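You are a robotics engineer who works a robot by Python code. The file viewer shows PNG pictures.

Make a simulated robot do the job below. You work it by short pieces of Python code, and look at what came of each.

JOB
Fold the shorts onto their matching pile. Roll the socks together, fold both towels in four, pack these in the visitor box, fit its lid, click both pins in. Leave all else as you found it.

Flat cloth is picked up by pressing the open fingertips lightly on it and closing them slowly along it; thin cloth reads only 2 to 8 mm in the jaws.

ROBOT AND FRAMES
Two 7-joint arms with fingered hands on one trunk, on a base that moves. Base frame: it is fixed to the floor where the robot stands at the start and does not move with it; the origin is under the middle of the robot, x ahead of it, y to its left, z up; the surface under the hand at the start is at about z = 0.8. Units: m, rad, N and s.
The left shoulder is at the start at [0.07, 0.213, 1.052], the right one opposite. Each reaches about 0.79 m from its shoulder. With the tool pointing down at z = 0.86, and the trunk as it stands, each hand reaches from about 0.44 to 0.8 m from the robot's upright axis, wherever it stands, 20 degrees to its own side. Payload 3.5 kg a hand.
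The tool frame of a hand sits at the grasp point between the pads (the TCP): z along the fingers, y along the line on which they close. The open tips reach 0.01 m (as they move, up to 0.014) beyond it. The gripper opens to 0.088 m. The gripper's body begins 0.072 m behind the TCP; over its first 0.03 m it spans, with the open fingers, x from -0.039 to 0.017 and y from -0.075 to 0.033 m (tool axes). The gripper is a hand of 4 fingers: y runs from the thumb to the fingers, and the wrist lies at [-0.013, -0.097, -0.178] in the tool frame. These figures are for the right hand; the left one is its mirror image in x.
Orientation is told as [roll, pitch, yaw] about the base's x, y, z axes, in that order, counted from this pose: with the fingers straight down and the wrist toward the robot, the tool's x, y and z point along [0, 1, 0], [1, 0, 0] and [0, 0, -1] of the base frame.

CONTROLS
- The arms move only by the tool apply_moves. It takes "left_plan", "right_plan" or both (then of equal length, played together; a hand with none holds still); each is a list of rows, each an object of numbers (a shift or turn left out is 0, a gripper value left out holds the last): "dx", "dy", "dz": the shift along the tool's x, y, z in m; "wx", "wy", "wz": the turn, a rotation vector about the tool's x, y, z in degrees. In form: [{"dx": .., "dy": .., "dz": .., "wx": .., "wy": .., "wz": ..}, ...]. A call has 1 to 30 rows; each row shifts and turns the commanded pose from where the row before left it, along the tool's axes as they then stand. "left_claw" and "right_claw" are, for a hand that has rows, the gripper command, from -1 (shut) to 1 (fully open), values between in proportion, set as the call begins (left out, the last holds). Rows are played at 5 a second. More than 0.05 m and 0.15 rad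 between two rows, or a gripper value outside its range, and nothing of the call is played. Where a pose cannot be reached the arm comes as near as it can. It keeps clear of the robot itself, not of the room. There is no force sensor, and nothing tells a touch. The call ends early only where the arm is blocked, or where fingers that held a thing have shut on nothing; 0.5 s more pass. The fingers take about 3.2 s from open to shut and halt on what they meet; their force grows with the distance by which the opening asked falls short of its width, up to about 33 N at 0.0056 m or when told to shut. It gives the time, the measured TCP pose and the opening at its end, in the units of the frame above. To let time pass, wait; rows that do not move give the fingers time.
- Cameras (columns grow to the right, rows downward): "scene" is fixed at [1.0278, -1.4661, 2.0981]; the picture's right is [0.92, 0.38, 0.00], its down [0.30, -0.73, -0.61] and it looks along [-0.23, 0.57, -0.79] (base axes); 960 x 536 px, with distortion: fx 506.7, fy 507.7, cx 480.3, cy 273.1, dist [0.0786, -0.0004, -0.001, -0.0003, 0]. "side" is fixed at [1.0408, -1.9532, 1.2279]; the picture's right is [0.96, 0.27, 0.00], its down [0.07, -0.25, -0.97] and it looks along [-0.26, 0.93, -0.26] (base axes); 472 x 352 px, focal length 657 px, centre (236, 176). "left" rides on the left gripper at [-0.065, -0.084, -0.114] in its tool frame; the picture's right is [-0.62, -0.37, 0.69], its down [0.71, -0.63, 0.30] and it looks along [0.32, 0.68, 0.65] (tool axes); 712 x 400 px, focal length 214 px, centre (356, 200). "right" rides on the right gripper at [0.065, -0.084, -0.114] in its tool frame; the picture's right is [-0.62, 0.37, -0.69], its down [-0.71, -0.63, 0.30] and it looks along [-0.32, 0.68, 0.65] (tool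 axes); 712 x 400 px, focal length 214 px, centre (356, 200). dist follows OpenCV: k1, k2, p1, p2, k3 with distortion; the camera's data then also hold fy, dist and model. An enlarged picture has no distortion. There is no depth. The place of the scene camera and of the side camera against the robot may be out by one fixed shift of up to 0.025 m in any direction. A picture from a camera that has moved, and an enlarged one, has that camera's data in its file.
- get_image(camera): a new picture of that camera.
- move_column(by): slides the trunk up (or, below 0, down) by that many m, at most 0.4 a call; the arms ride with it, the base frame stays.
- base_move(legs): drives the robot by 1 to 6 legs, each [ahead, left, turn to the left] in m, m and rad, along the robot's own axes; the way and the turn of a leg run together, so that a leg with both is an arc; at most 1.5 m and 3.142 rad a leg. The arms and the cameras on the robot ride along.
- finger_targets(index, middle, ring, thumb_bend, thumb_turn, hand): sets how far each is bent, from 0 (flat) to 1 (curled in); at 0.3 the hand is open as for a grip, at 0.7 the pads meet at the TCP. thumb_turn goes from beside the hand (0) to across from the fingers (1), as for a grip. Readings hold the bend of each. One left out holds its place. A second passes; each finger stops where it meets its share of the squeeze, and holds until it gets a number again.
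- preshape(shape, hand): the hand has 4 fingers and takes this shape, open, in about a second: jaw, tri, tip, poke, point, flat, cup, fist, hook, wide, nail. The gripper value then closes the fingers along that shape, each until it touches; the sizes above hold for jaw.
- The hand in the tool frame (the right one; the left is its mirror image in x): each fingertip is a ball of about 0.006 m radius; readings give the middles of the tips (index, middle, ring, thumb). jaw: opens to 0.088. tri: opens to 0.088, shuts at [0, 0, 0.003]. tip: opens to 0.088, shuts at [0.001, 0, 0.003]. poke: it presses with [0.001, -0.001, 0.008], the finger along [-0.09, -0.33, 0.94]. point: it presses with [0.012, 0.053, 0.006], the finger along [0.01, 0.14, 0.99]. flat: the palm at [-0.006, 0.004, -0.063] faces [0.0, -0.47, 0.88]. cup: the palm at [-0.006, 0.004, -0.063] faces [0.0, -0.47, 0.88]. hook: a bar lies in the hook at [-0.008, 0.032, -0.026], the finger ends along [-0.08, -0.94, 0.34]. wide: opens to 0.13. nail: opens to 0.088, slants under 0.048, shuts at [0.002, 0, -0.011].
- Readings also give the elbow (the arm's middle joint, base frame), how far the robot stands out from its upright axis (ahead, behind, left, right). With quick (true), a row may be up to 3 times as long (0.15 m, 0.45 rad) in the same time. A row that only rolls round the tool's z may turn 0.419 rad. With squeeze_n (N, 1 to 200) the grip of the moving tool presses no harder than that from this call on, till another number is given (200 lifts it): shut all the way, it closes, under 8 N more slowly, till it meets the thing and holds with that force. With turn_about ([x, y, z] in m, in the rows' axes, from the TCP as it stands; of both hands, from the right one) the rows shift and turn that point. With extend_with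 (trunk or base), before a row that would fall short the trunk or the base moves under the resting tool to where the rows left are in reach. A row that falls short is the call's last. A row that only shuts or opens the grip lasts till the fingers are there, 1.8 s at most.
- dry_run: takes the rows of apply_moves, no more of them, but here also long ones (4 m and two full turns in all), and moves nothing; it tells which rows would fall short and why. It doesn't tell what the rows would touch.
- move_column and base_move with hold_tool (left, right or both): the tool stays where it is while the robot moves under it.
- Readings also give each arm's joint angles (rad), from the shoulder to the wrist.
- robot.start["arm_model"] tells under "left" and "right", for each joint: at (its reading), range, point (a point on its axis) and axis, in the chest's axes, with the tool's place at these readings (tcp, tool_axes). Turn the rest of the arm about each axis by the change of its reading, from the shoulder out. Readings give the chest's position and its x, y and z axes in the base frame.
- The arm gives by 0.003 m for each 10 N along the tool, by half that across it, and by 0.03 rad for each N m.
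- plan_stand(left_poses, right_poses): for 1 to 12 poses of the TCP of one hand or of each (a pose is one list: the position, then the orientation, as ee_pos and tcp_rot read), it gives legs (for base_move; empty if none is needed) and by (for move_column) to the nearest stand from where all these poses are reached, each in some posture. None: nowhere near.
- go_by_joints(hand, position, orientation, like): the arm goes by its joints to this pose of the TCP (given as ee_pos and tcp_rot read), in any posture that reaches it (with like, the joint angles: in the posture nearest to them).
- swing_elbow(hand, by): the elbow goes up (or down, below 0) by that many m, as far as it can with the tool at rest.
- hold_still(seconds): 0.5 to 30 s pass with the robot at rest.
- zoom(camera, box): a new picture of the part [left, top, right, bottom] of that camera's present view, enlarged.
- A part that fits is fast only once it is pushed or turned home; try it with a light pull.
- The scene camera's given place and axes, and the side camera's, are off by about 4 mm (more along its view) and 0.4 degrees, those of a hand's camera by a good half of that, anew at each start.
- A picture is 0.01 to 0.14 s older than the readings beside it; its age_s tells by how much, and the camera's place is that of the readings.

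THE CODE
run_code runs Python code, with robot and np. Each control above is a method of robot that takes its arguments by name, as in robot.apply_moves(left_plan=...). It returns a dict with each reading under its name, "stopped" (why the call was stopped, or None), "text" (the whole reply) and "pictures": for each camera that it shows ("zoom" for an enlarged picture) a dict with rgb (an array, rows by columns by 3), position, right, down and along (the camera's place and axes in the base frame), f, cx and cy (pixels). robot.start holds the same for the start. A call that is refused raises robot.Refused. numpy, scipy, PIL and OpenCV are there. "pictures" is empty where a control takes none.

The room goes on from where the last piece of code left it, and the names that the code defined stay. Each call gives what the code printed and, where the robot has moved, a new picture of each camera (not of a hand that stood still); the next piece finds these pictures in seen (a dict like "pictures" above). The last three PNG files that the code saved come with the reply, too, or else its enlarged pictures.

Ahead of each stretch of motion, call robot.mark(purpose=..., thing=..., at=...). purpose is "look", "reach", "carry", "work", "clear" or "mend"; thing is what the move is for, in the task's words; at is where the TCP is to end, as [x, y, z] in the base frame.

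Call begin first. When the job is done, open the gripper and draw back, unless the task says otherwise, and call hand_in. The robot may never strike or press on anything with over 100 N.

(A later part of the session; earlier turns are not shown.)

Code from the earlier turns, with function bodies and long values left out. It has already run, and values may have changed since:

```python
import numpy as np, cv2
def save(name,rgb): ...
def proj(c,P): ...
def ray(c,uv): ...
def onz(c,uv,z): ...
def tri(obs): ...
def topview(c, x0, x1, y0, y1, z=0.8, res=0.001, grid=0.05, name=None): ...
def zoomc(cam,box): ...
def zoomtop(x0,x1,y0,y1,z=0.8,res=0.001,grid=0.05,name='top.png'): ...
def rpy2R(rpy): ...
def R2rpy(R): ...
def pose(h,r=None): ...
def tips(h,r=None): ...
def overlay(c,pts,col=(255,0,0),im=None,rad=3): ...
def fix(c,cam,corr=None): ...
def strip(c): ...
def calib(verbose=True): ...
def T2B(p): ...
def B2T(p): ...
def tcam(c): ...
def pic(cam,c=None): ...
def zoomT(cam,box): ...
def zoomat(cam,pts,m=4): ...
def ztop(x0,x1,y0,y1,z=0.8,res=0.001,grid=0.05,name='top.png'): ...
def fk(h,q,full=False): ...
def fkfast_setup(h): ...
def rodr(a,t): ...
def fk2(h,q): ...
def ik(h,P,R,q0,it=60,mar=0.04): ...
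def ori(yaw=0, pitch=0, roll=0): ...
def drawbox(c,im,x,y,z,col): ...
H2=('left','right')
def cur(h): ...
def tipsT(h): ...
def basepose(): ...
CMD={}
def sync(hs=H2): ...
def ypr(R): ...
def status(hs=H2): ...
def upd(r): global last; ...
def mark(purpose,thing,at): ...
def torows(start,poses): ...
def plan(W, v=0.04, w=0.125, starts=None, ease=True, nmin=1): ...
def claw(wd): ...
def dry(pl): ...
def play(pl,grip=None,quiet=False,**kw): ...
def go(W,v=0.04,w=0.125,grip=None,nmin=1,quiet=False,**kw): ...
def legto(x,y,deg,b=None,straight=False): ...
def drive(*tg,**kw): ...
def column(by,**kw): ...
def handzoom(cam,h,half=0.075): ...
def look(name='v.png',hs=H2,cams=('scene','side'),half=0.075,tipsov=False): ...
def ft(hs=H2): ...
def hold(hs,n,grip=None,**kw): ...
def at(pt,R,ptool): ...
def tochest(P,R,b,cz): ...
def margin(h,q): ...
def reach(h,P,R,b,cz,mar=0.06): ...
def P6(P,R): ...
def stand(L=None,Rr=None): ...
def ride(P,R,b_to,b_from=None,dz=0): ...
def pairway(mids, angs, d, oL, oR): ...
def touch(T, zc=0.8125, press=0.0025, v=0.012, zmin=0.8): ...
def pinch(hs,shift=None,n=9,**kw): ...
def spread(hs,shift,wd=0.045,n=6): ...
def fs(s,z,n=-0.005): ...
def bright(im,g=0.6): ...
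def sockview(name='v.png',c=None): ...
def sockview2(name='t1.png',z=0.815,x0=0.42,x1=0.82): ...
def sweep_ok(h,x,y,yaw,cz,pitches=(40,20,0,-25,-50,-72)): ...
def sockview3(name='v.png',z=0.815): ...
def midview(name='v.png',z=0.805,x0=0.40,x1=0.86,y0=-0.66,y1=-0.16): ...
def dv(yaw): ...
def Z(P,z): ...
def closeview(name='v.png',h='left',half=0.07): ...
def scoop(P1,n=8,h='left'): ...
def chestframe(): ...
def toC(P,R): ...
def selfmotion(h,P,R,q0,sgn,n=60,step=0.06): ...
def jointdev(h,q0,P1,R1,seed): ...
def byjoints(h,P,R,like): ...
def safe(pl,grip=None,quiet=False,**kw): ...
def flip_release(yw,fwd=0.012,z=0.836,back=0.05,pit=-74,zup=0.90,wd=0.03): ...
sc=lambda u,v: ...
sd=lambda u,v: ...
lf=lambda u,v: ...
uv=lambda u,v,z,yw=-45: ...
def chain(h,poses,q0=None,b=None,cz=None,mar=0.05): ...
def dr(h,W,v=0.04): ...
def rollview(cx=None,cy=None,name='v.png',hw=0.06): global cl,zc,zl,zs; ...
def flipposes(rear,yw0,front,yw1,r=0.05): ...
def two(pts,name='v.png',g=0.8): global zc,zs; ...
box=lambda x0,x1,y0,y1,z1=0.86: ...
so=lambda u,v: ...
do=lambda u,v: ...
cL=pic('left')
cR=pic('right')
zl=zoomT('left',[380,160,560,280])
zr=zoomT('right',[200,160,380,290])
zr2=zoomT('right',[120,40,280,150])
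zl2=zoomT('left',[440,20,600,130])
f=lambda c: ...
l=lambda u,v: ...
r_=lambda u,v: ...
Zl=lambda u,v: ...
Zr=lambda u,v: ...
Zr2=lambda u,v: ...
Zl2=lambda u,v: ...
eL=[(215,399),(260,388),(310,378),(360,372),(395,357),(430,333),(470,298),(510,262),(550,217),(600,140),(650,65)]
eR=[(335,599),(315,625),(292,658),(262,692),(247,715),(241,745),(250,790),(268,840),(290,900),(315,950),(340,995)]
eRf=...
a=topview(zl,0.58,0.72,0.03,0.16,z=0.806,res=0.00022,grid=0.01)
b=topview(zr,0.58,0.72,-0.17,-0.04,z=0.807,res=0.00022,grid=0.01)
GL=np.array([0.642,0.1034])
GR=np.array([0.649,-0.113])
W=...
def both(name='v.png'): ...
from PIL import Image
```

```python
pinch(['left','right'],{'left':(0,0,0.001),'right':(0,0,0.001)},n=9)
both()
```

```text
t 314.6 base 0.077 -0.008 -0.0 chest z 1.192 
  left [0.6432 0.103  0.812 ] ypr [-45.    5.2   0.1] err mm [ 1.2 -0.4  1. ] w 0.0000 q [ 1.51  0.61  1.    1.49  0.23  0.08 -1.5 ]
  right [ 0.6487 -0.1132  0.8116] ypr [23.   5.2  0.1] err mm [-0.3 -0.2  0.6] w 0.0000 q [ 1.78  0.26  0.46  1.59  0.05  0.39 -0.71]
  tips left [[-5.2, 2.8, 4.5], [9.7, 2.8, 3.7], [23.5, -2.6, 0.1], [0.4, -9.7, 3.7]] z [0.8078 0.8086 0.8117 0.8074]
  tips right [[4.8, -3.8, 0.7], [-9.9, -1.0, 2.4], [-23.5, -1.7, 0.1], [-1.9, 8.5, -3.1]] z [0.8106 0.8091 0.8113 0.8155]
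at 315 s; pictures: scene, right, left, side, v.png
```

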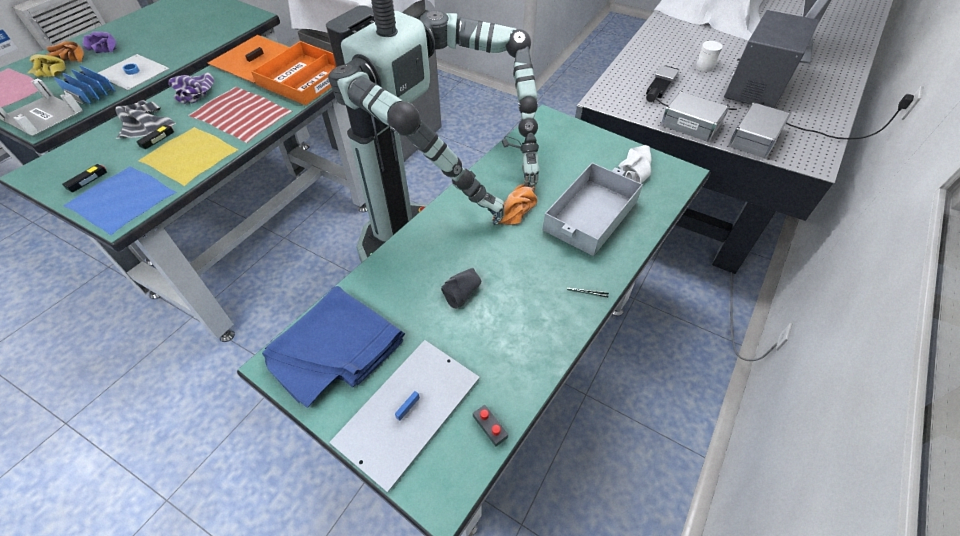

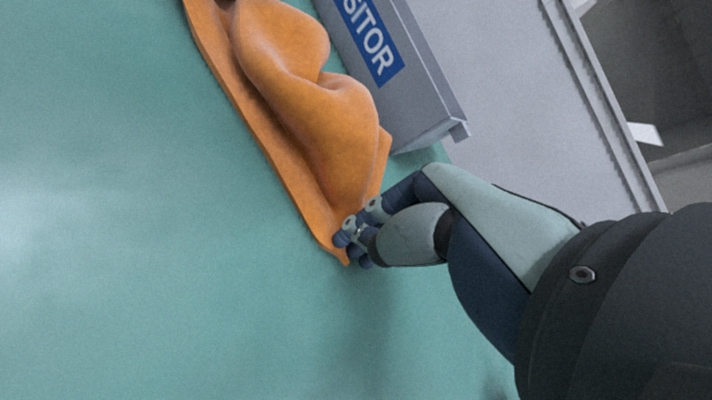

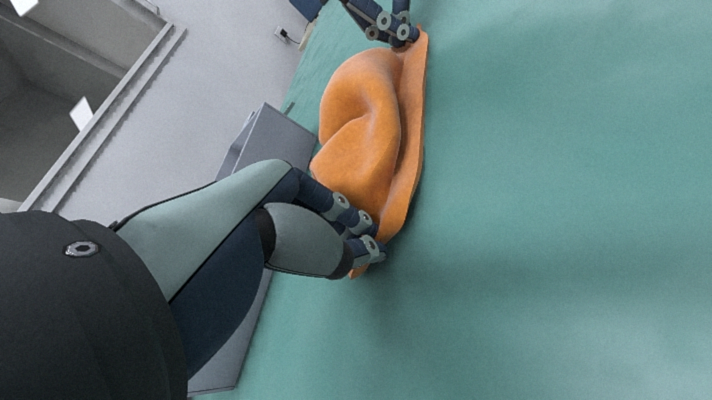

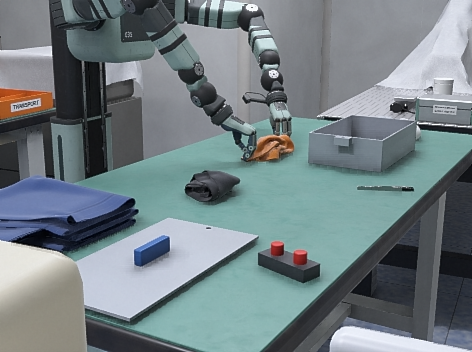

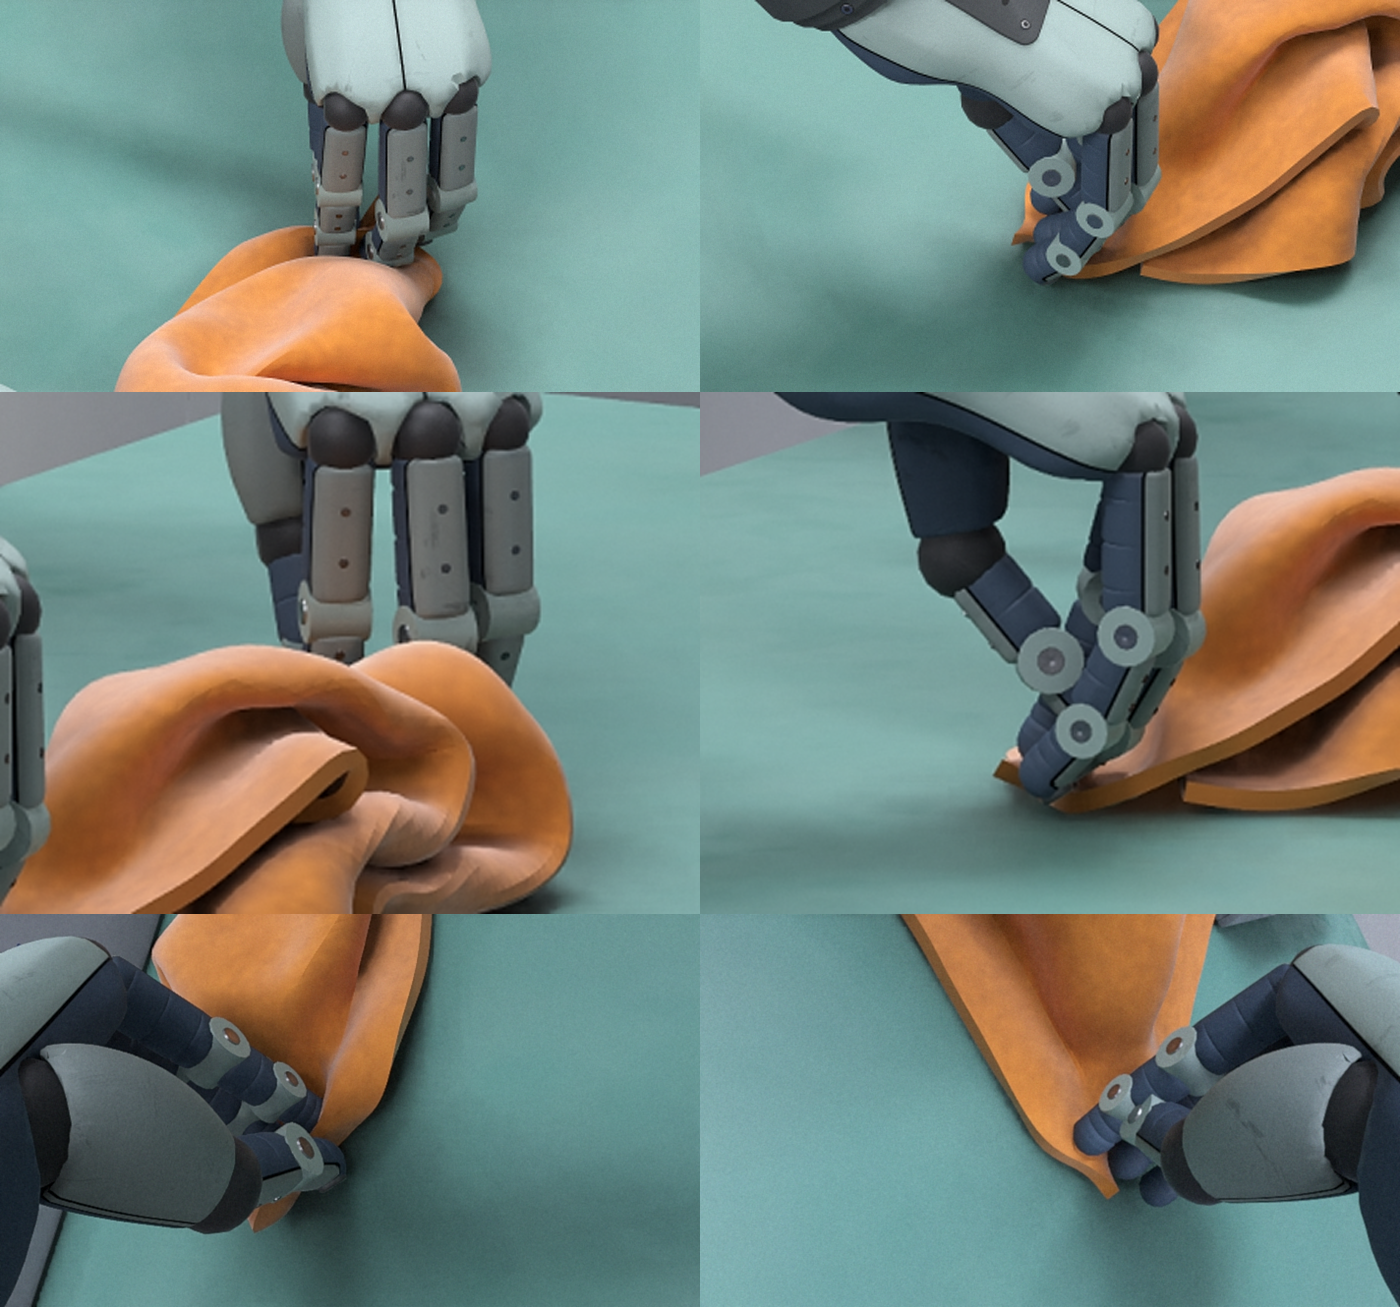

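```python
mark('mend','orange towel',CMD['right'][0])
f=dv(23); P0=CMD['right'][0].copy()
pl={'right':[(P0-f*0.019*a+np.array([0,0,-0.001*a]),ori(23,5)) for a in (0.0,0.15,0.35,0.55,0.75,0.9,1,1)]}
play(pl,grip={'right':0.028}); ft(['right'])
def one(h,name='v.png',half=0.05):
    z=handzoom('scene',h,half); s=handzoom('side',h,half); c=zoomc(h,[290,170,470,300] if h=='left' else [242,170,422,300])
    g=lambda im,w: cv2.resize(im,(w,450),interpolation=cv2.INTER_CUBIC)
    save(name,np.hstack([g(z['rgb'][:,150:810],552),g(s['rgb'][:,30:442],527),g(c['rgb'][:,80:630],619)]))
one('right')
```

```text
t 318.4 base 0.077 -0.008 -0.0 chest z 1.193 
  right [ 0.6327 -0.1196  0.812 ] ypr [22.8  5.3  0.2] err mm [1.2 0.8 2. ] w 0.0294 q [ 1.81  0.29  0.44  1.67  0.03  0.44 -0.72]
  tips right [[5.2, 19.9, 3.0], [-9.0, 19.9, 3.1], [-23.2, 20.0, 0.2], [0.0, -20.0, 1.7]] z [0.8109 0.8107 0.8135 0.8085]
at 318 s; pictures: scene, right, side, v.png
```

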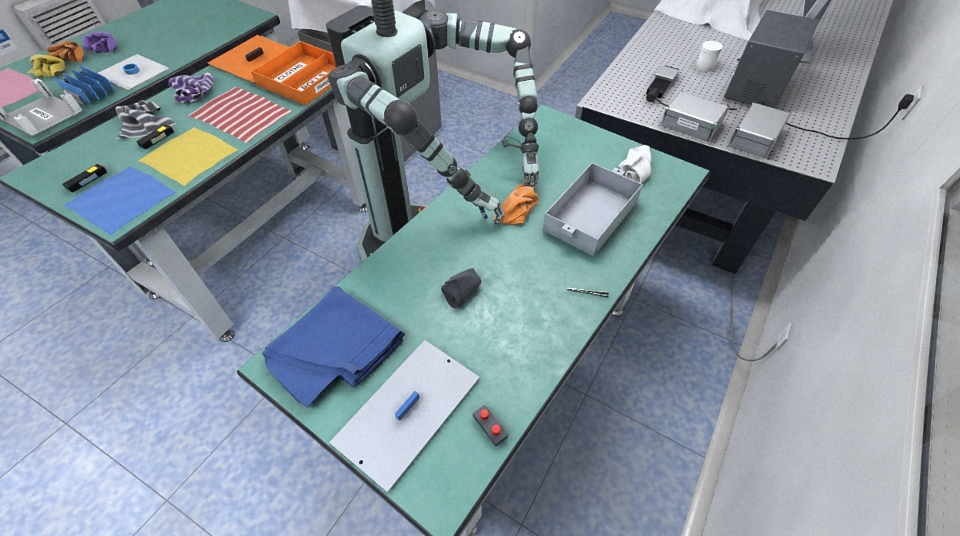

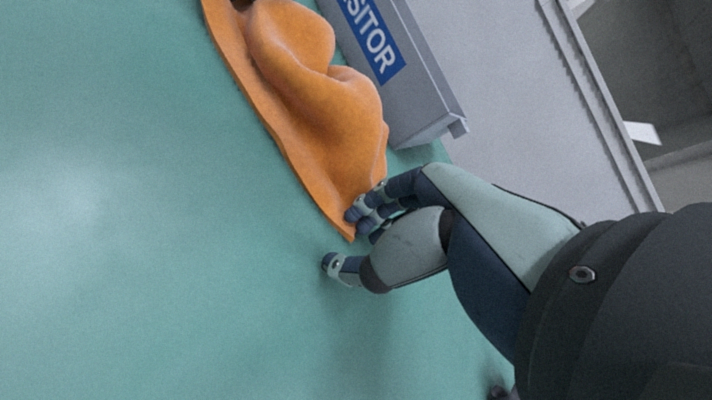

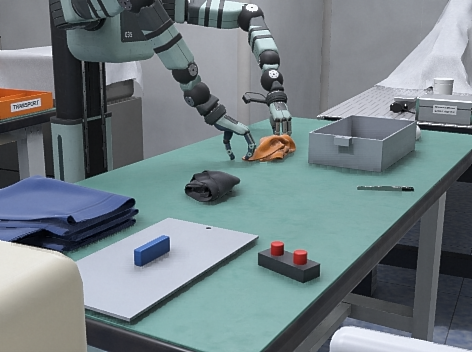

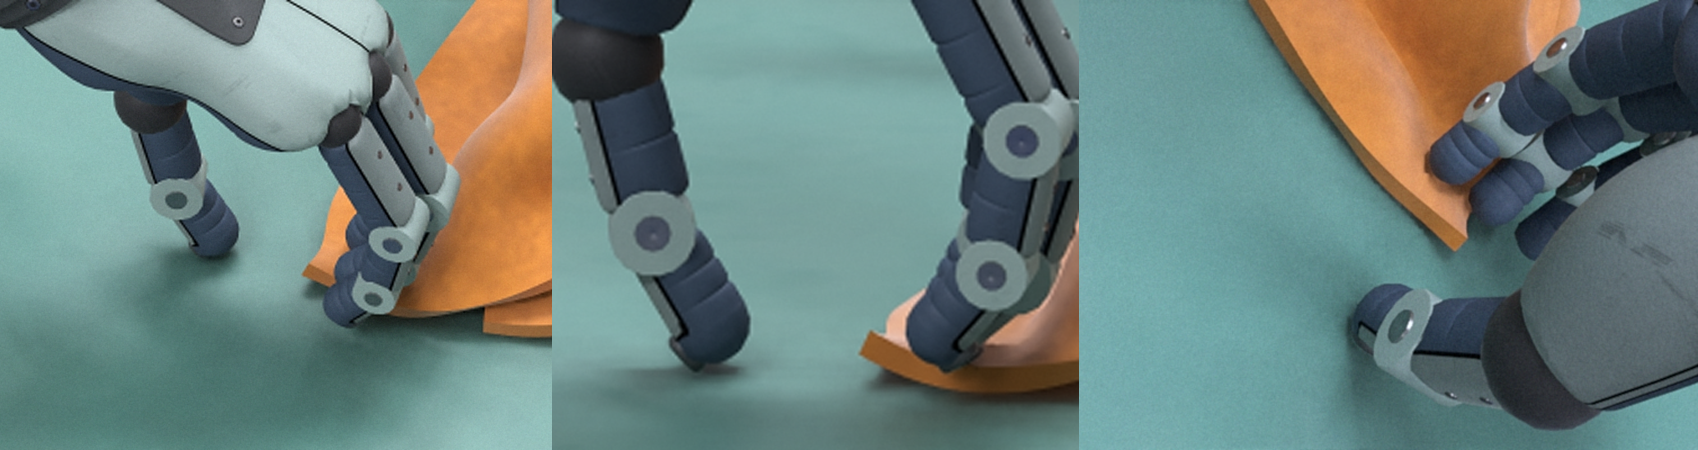

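```python
P0=CMD['right'][0].copy(); P1=P0+dv(23)*0.009+dv(113)*0.006
pl={'right':[(P0+[0,0,0.005],ori(23,5)),((P0+P1)/2+[0,0,0.009],ori(23,4)),(P1+[0,0,0.007],ori(23,3)),(P1+[0,0,0.002],ori(23,3)),(P1+[0,0,-0.001],ori(23,3))]}
play(pl); ft(['right']); one('right')
```

```text
t 319.7 base 0.077 -0.008 -0.0 chest z 1.193 
  right [ 0.6368 -0.1107  0.8121] ypr [23.   3.3 -0.2] err mm [-0.7  0.6  3.1] w 0.0290 q [ 1.8   0.25  0.46  1.62  0.09  0.39 -0.68]
  tips right [[5.2, 19.9, 3.0], [-9.0, 19.9, 3.1], [-23.2, 20.0, 0.2], [-0.1, -21.0, 1.9]] z [0.8102 0.8102 0.8132 0.809 ]
at 320 s; pictures: scene, right, side, v.png
```

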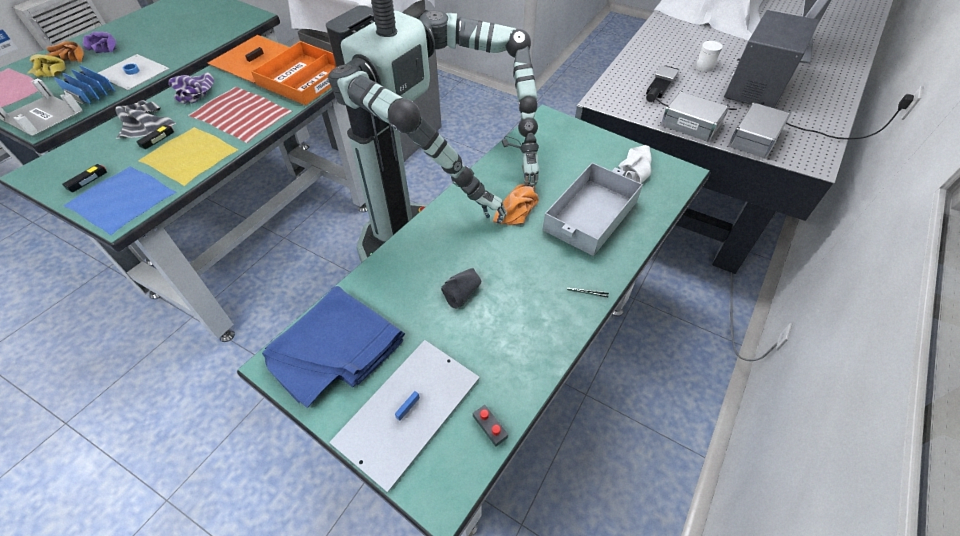

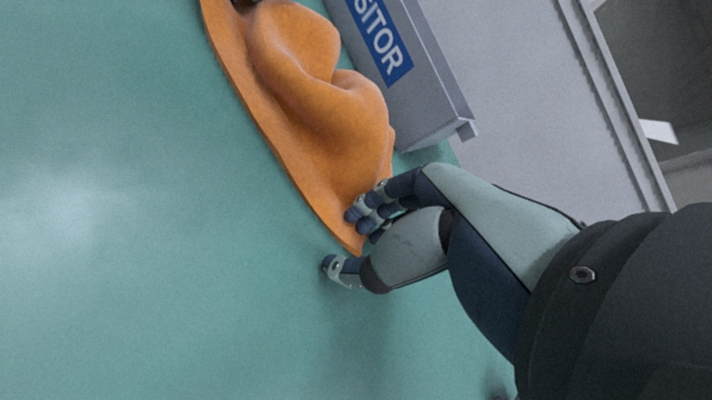

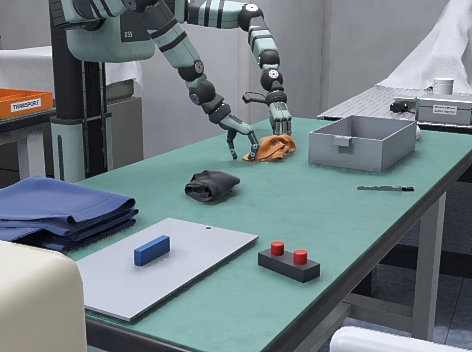

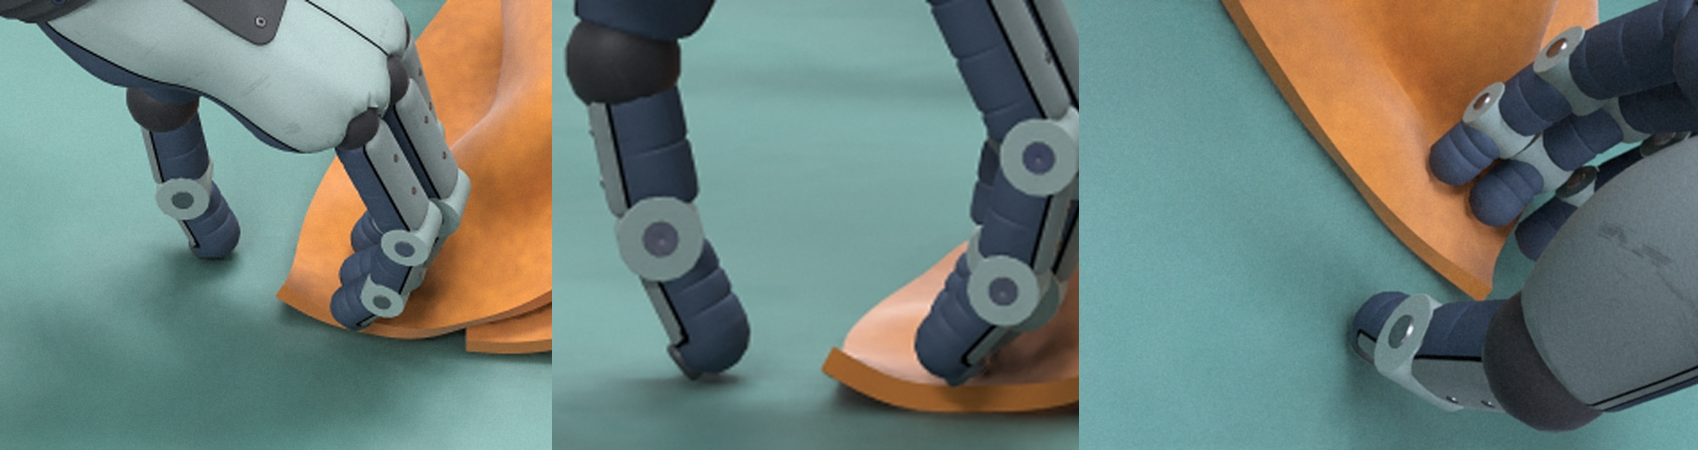

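```python
P0=CMD['right'][0].copy()
pl={'right':[(P0+dv(23)*0.011*a+np.array([0,0,0.001*a]),ori(23,3+9*a)) for a in (0.15,0.35,0.55,0.75,0.9,1,1,1,1)]}
play(pl,grip={'right':0}); ft(['right']); one('right')
```

```text
t 321.9 base 0.077 -0.008 -0.0 chest z 1.192 
  right [ 0.6479 -0.1062  0.8127] ypr [23.  12.3  0.1] err mm [0.4 0.8 2.7] w 0.0000 q [ 1.76  0.28  0.43  1.64 -0.1   0.55 -0.78]
  tips right [[5.3, -3.0, 2.0], [-9.2, 4.0, 4.6], [-22.6, -0.9, 0.1], [-1.0, -1.1, 2.2]] z [0.8101 0.809  0.8124 0.8103]
at 322 s; pictures: scene, right, side, v.png
```

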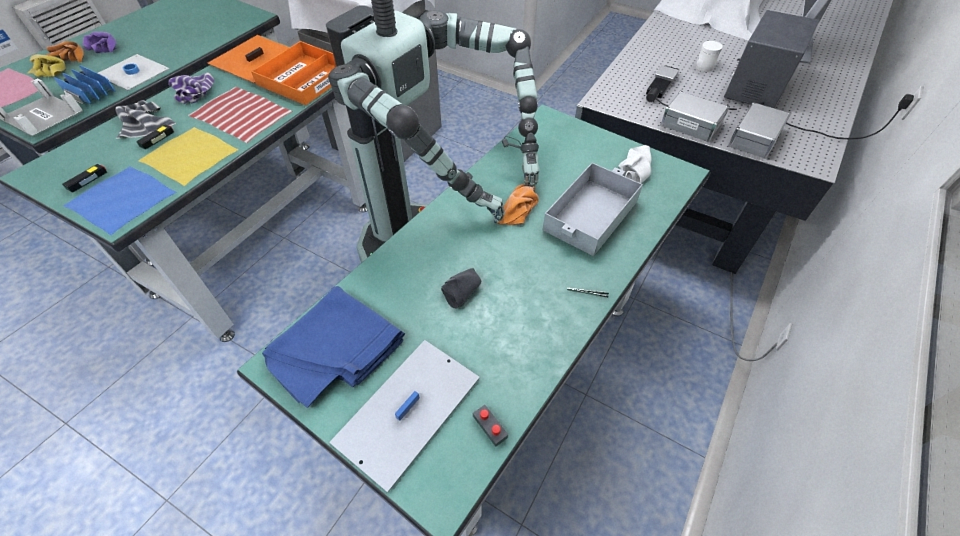

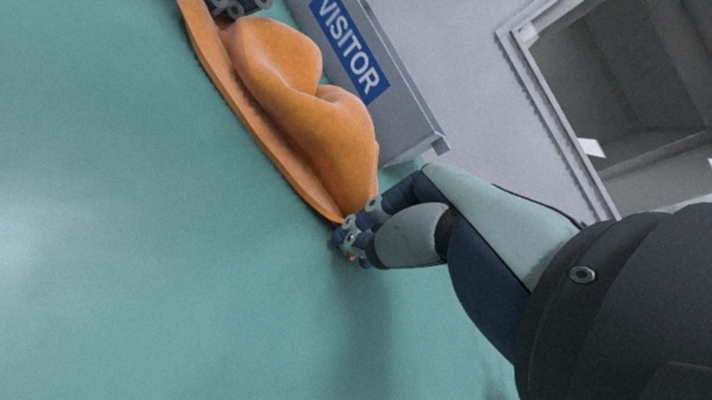

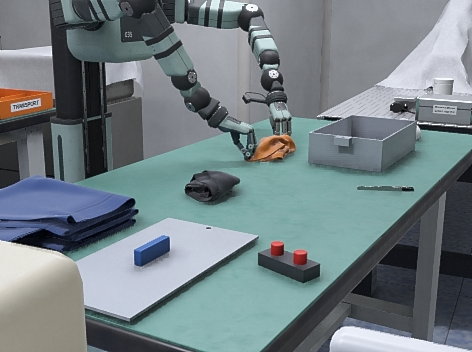

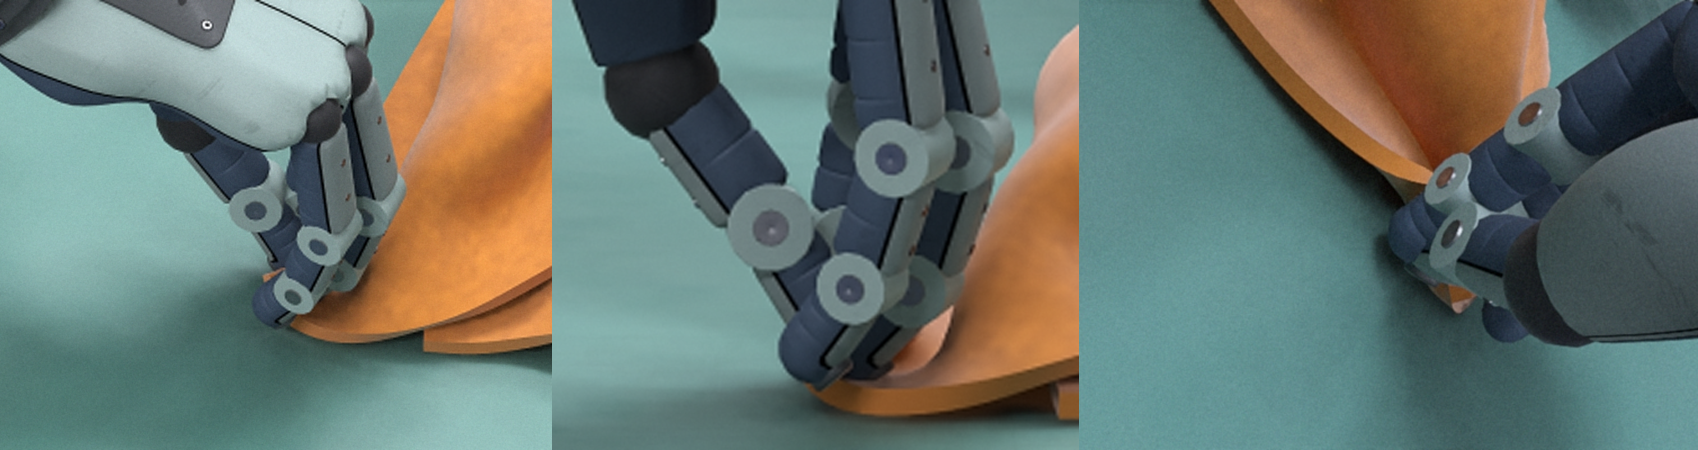

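```python
mark('work','orange towel',[0.60,0.11,1.12])
W={'left':[((0.640,0.105,0.835),ori(-42,8)),((0.632,0.108,0.88),ori(-28,14))],'right':[((0.646,-0.108,0.835),ori(22,12)),((0.634,-0.112,0.88),ori(18,14))]}
safe(plan(W,v=[0.008,0.015])); ft(H2); both()
```

```text
t 323.9 base 0.077 -0.008 -0.0 chest z 1.193 
  left [0.6326 0.1077 0.8797] ypr [-28.1  14.    0.2] err mm [ 0.6 -0.3 -0.3] w 0.0000 q [ 1.57  0.78  1.09  1.84  0.24  0.5  -1.32]
  right [ 0.6337 -0.1122  0.8799] ypr [18.  14.  -0.2] err mm [-0.3 -0.2 -0.1] w 0.0000 q [ 1.95  0.35  0.5   1.88  0.09  0.66 -0.66]
  tips left [[-5.2, 2.8, 4.5], [10.5, 2.4, 4.7], [23.1, -2.2, 0.8], [0.4, -9.7, 3.7]] z [0.876  0.8757 0.8785 0.8738]
  tips right [[5.5, -1.9, 2.0], [-9.2, 4.0, 4.6], [-22.9, -2.3, -0.4], [-1.1, -1.2, 1.2]] z [0.8775 0.8764 0.8798 0.8784]
at 324 s; pictures: scene, right, left, side, v.png
```

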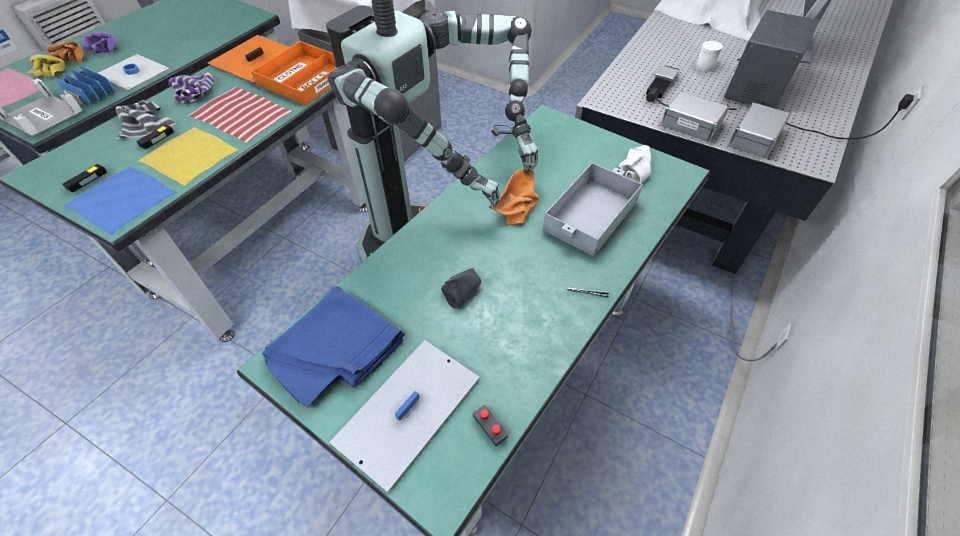

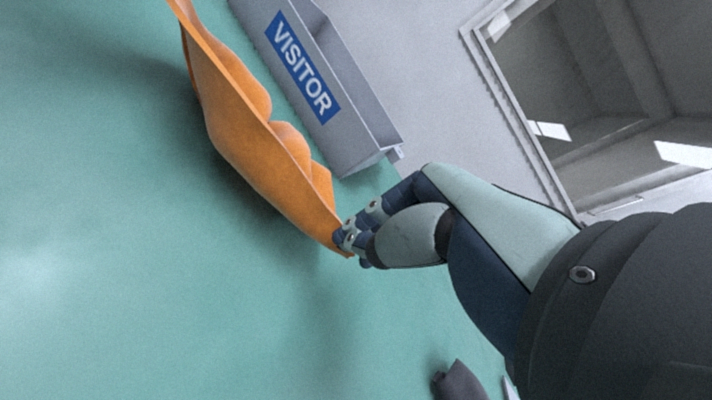

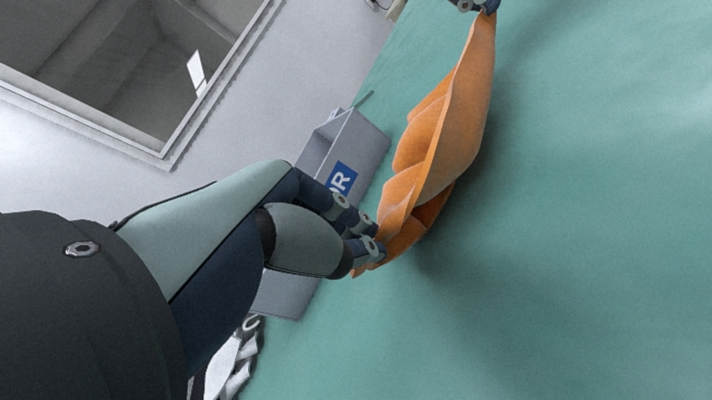

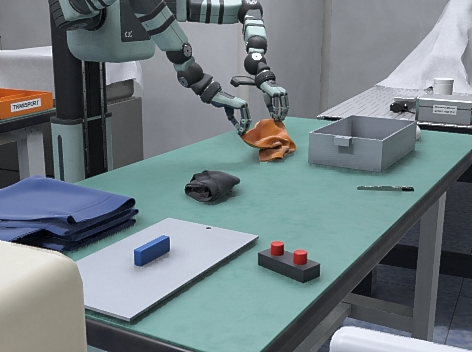

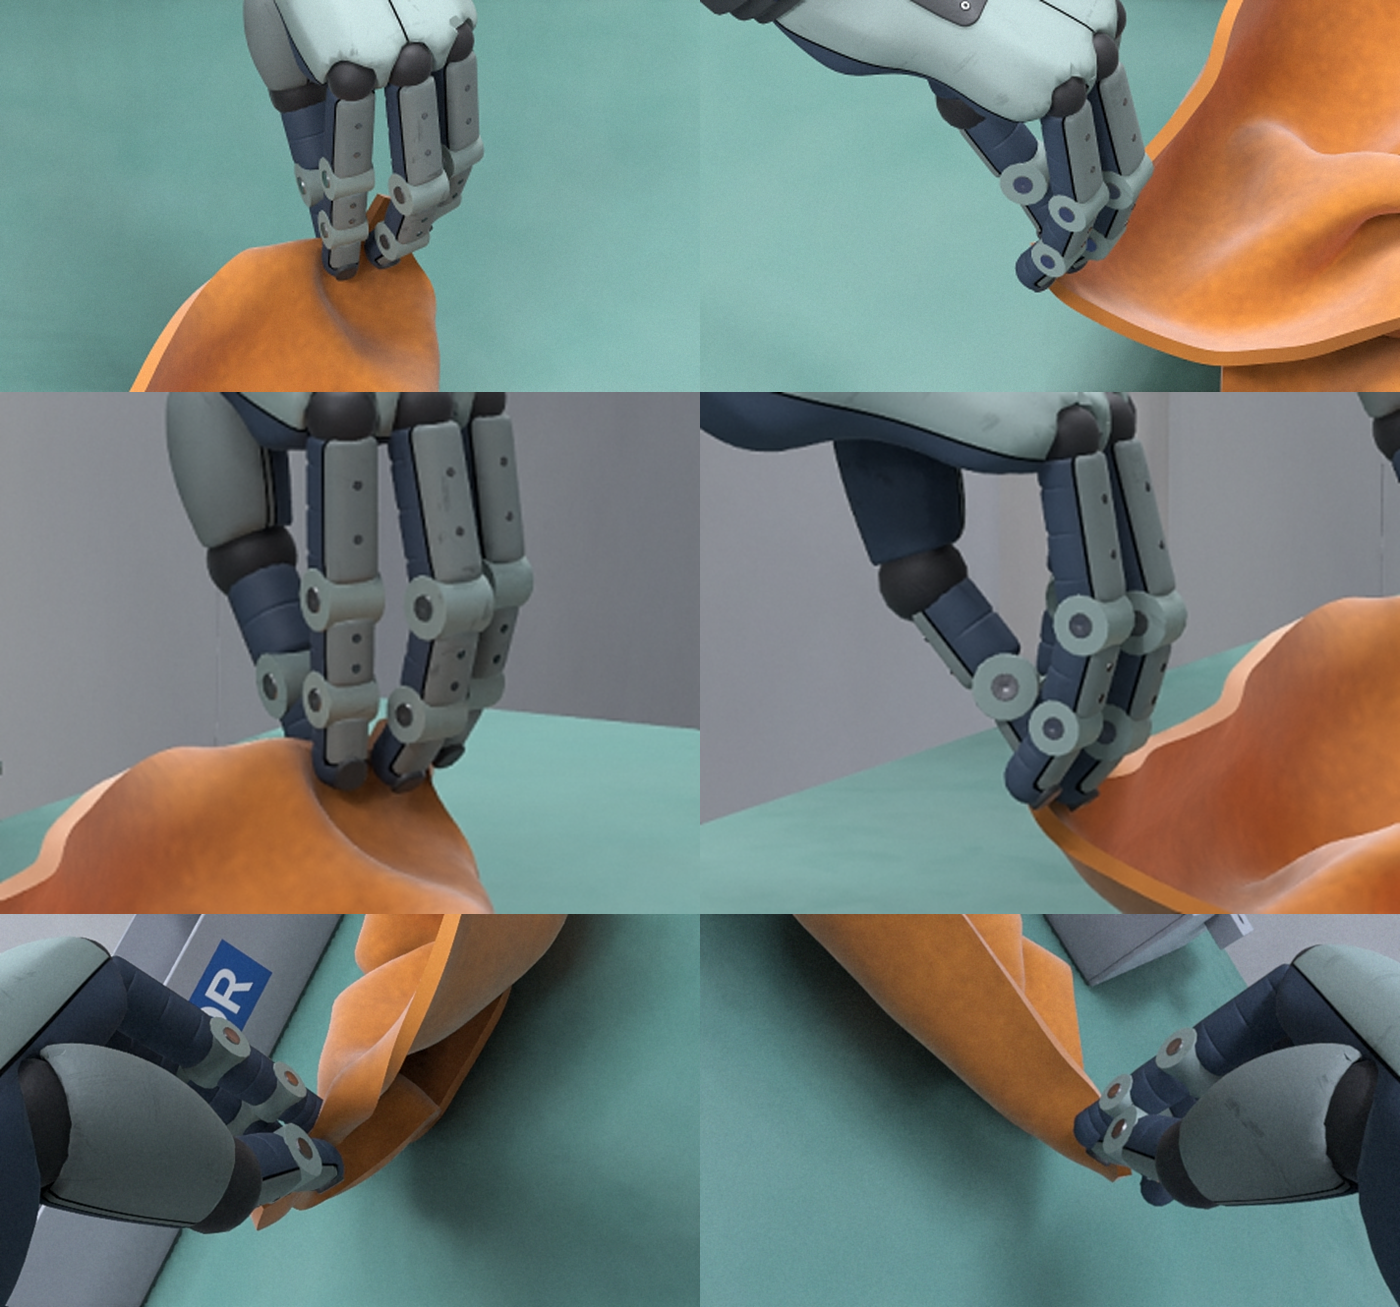

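```python
W={'left':[((0.62,0.114,0.98),ori(-15,18)),((0.585,0.118,1.125),ori(-6,22))],'right':[((0.62,-0.116,0.98),ori(12,18)),((0.585,-0.120,1.125),ori(6,22))]}
safe(plan(W,v=0.028)); ft(H2)
zc,zs=two([[x,y,z] for x in(0.52,0.68) for y in(-0.16,0.16) for z in(0.8,1.16)],'v.png')
```

```text
t 326.6 base 0.077 -0.008 -0.0 chest z 1.193 
  left [0.5859 0.1158 1.1256] ypr [-5.9 21.9 -0.1] err mm [ 0.9 -2.2  0.6] w 0.0000 q [ 2.29  0.68  1.25  2.26  1.22  0.51 -0.11]
  right [ 0.5839 -0.1194  1.126 ] ypr [ 6.  21.9  0.3] err mm [-1.1  0.6  1. ] w 0.0000 q [2.67 0.4  0.75 2.28 0.78 0.43 0.04]
  tips left [[-5.2, 2.8, 4.5], [10.5, 2.4, 4.7], [23.1, -2.2, 0.8], [0.5, -8.9, 3.2]] z [1.1225 1.1221 1.124  1.1193]
  tips right [[5.1, -2.7, 1.8], [-9.2, 4.0, 4.6], [-22.9, -2.3, -0.4], [-1.1, -1.2, 1.2]] z [1.1233 1.1232 1.1254 1.1244]
at 327 s; pictures: scene, right, left, side, v.png
```

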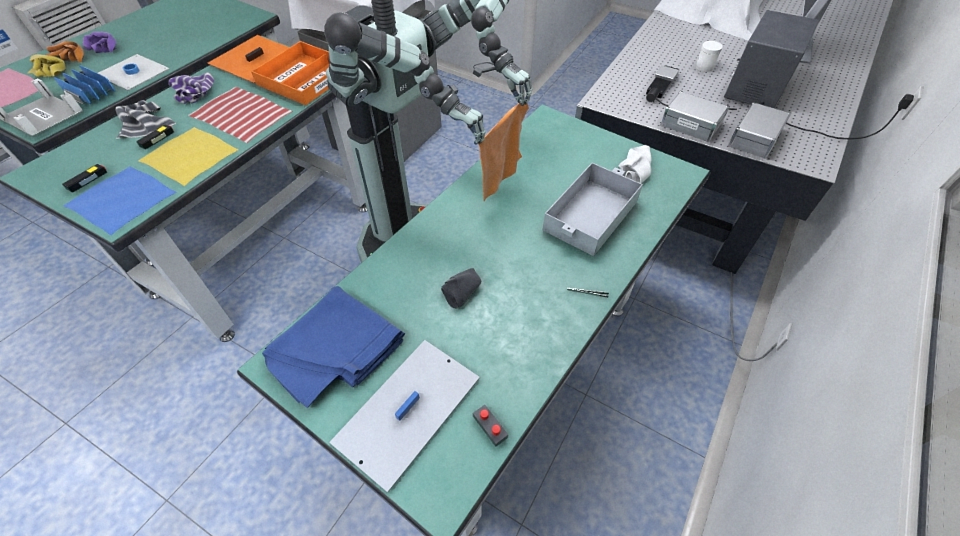

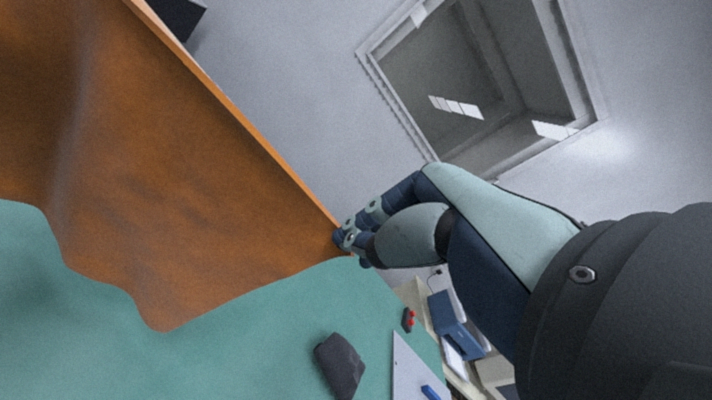

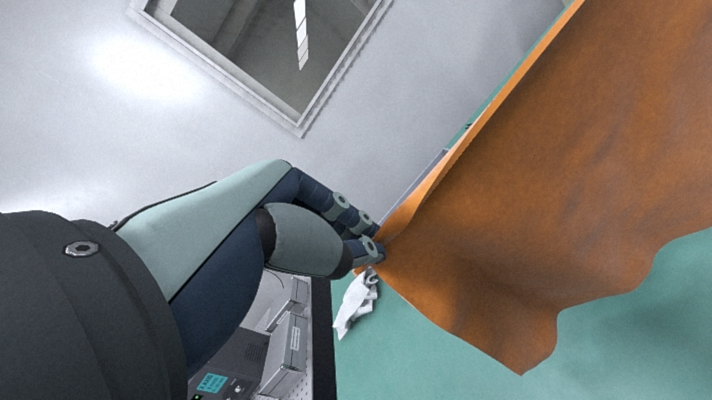

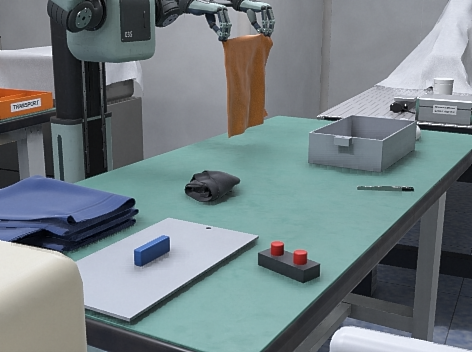

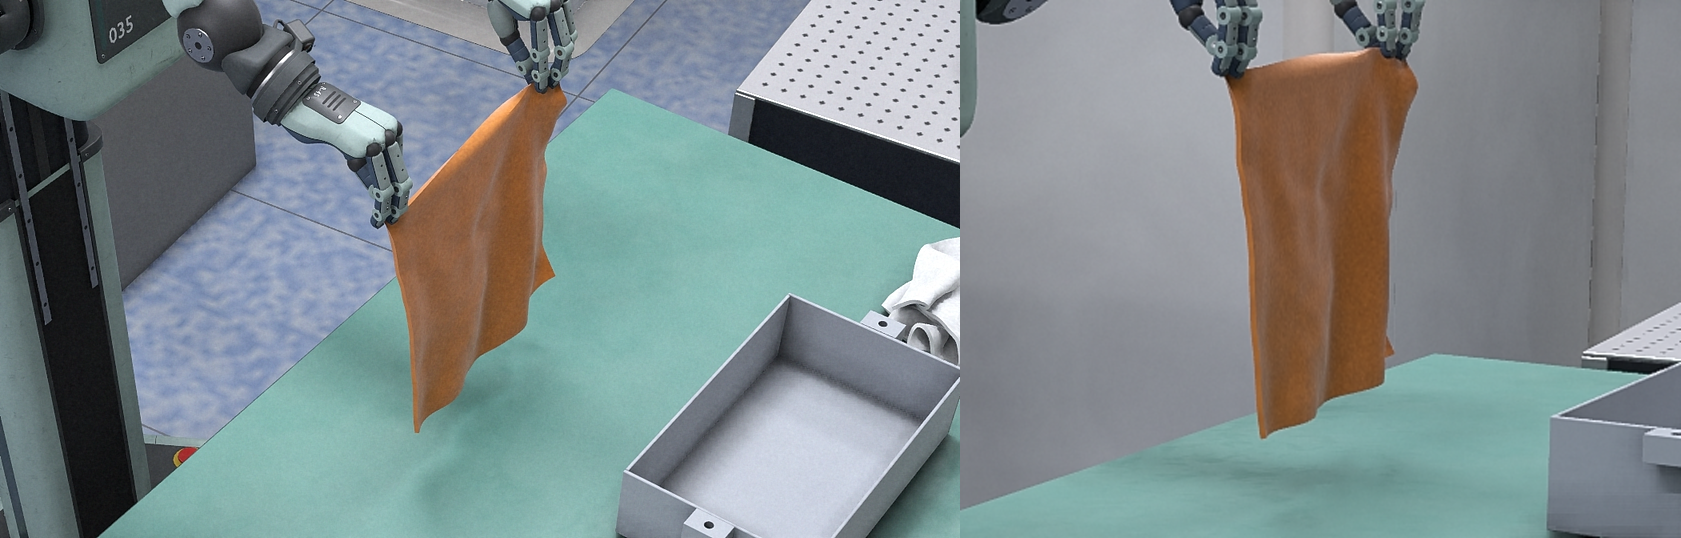

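```python
s1=lambda u,v:(zc,(u,v)); s2=lambda u,v:(zs,((u-960)*472/721,v*352/538))
for n,L in dict(BR=[s1(417,432),s2(1263,437)],BL=[s1(555,275),s2(1394,354)],TR=[s1(387,226),s2(1228,78)],w1=[s1(527,325),s2(1385,383)]).items():
    P,r=tri(L); print(n,P.round(4),np.round(r,4))
```

```text
BR [ 0.6026 -0.1029  0.8566] [0.0011 0.0011]
BL [0.587  0.1524 0.8782] [0.008 0.008]
TR [ 0.59   -0.1334  1.117 ] [0.0006 0.0006]
w1 [0.6077 0.082  0.8679] [0.0012 0.0012]
at 327 s; pictures: none, as the robot has not moved
```

```python
mark('work','orange towel',[0.735,0.118,0.925])
way=[(0.560,1.092,22),(0.577,1.062,20),(0.64,1.01,16),(0.735,0.925,10)]
W={'left':[((x,0.1175,z),ori(-6,p)) for x,z,p in way],'right':[((x,-0.1195,z),ori(6,p)) for x,z,p in way]}
safe(plan(W,v=[0.014,0.012,0.015,0.015]))
def towview(x0=0.46,x1=0.82,y0=-0.2,y1=0.2,z=0.805,name='v.png'):
    global zc,zs,cL,cR
    pts=[[x,y,zz] for x in(x0+0.03,x1-0.03) for y in(y0+0.03,y1-0.03) for zz in(0.8,0.88)]
    zc=zoomat('scene',pts,m=0); zs=zoomat('side',pts,m=0); cL=pic('left'); cR=pic('right')
    top=np.hstack([cv2.resize(zc['rgb'],(960,538)),cv2.resize(zs['rgb'],(721,538),interpolation=cv2.INTER_CUBIC)])
    res=max((y1-y0)/556,(x1-x0)/520); d=np.zeros((520,1681,3),np.uint8)
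    for i,c in enumerate((cL,zc,cR)):
        t=topview(c,x0,x1,y0,y1,z=z,res=res,grid=0.05)[:520,:556]; d[:t.shape[0],i*560:i*560+t.shape[1]]=t
    save(name,np.vstack([top,d]))
towview()
```

```text
t 331.8 base 0.077 -0.008 -0.0 chest z 1.192 
  left [0.7364 0.1167 0.9246] ypr [-6.1 10.3  0.1] err mm [ 1.4 -0.8 -0.4] w 0.0000 q [ 1.78  0.42  0.98  1.43  0.58  0.4  -0.7 ]
  right [ 0.7344 -0.1187  0.9247] ypr [ 5.8 10.1  0. ] err mm [-0.6  0.8 -0.3] w 0.0000 q [ 1.96  0.19  0.59  1.45  0.41  0.29 -0.36]
at 332 s; pictures: scene, right, left, side, v.png
```

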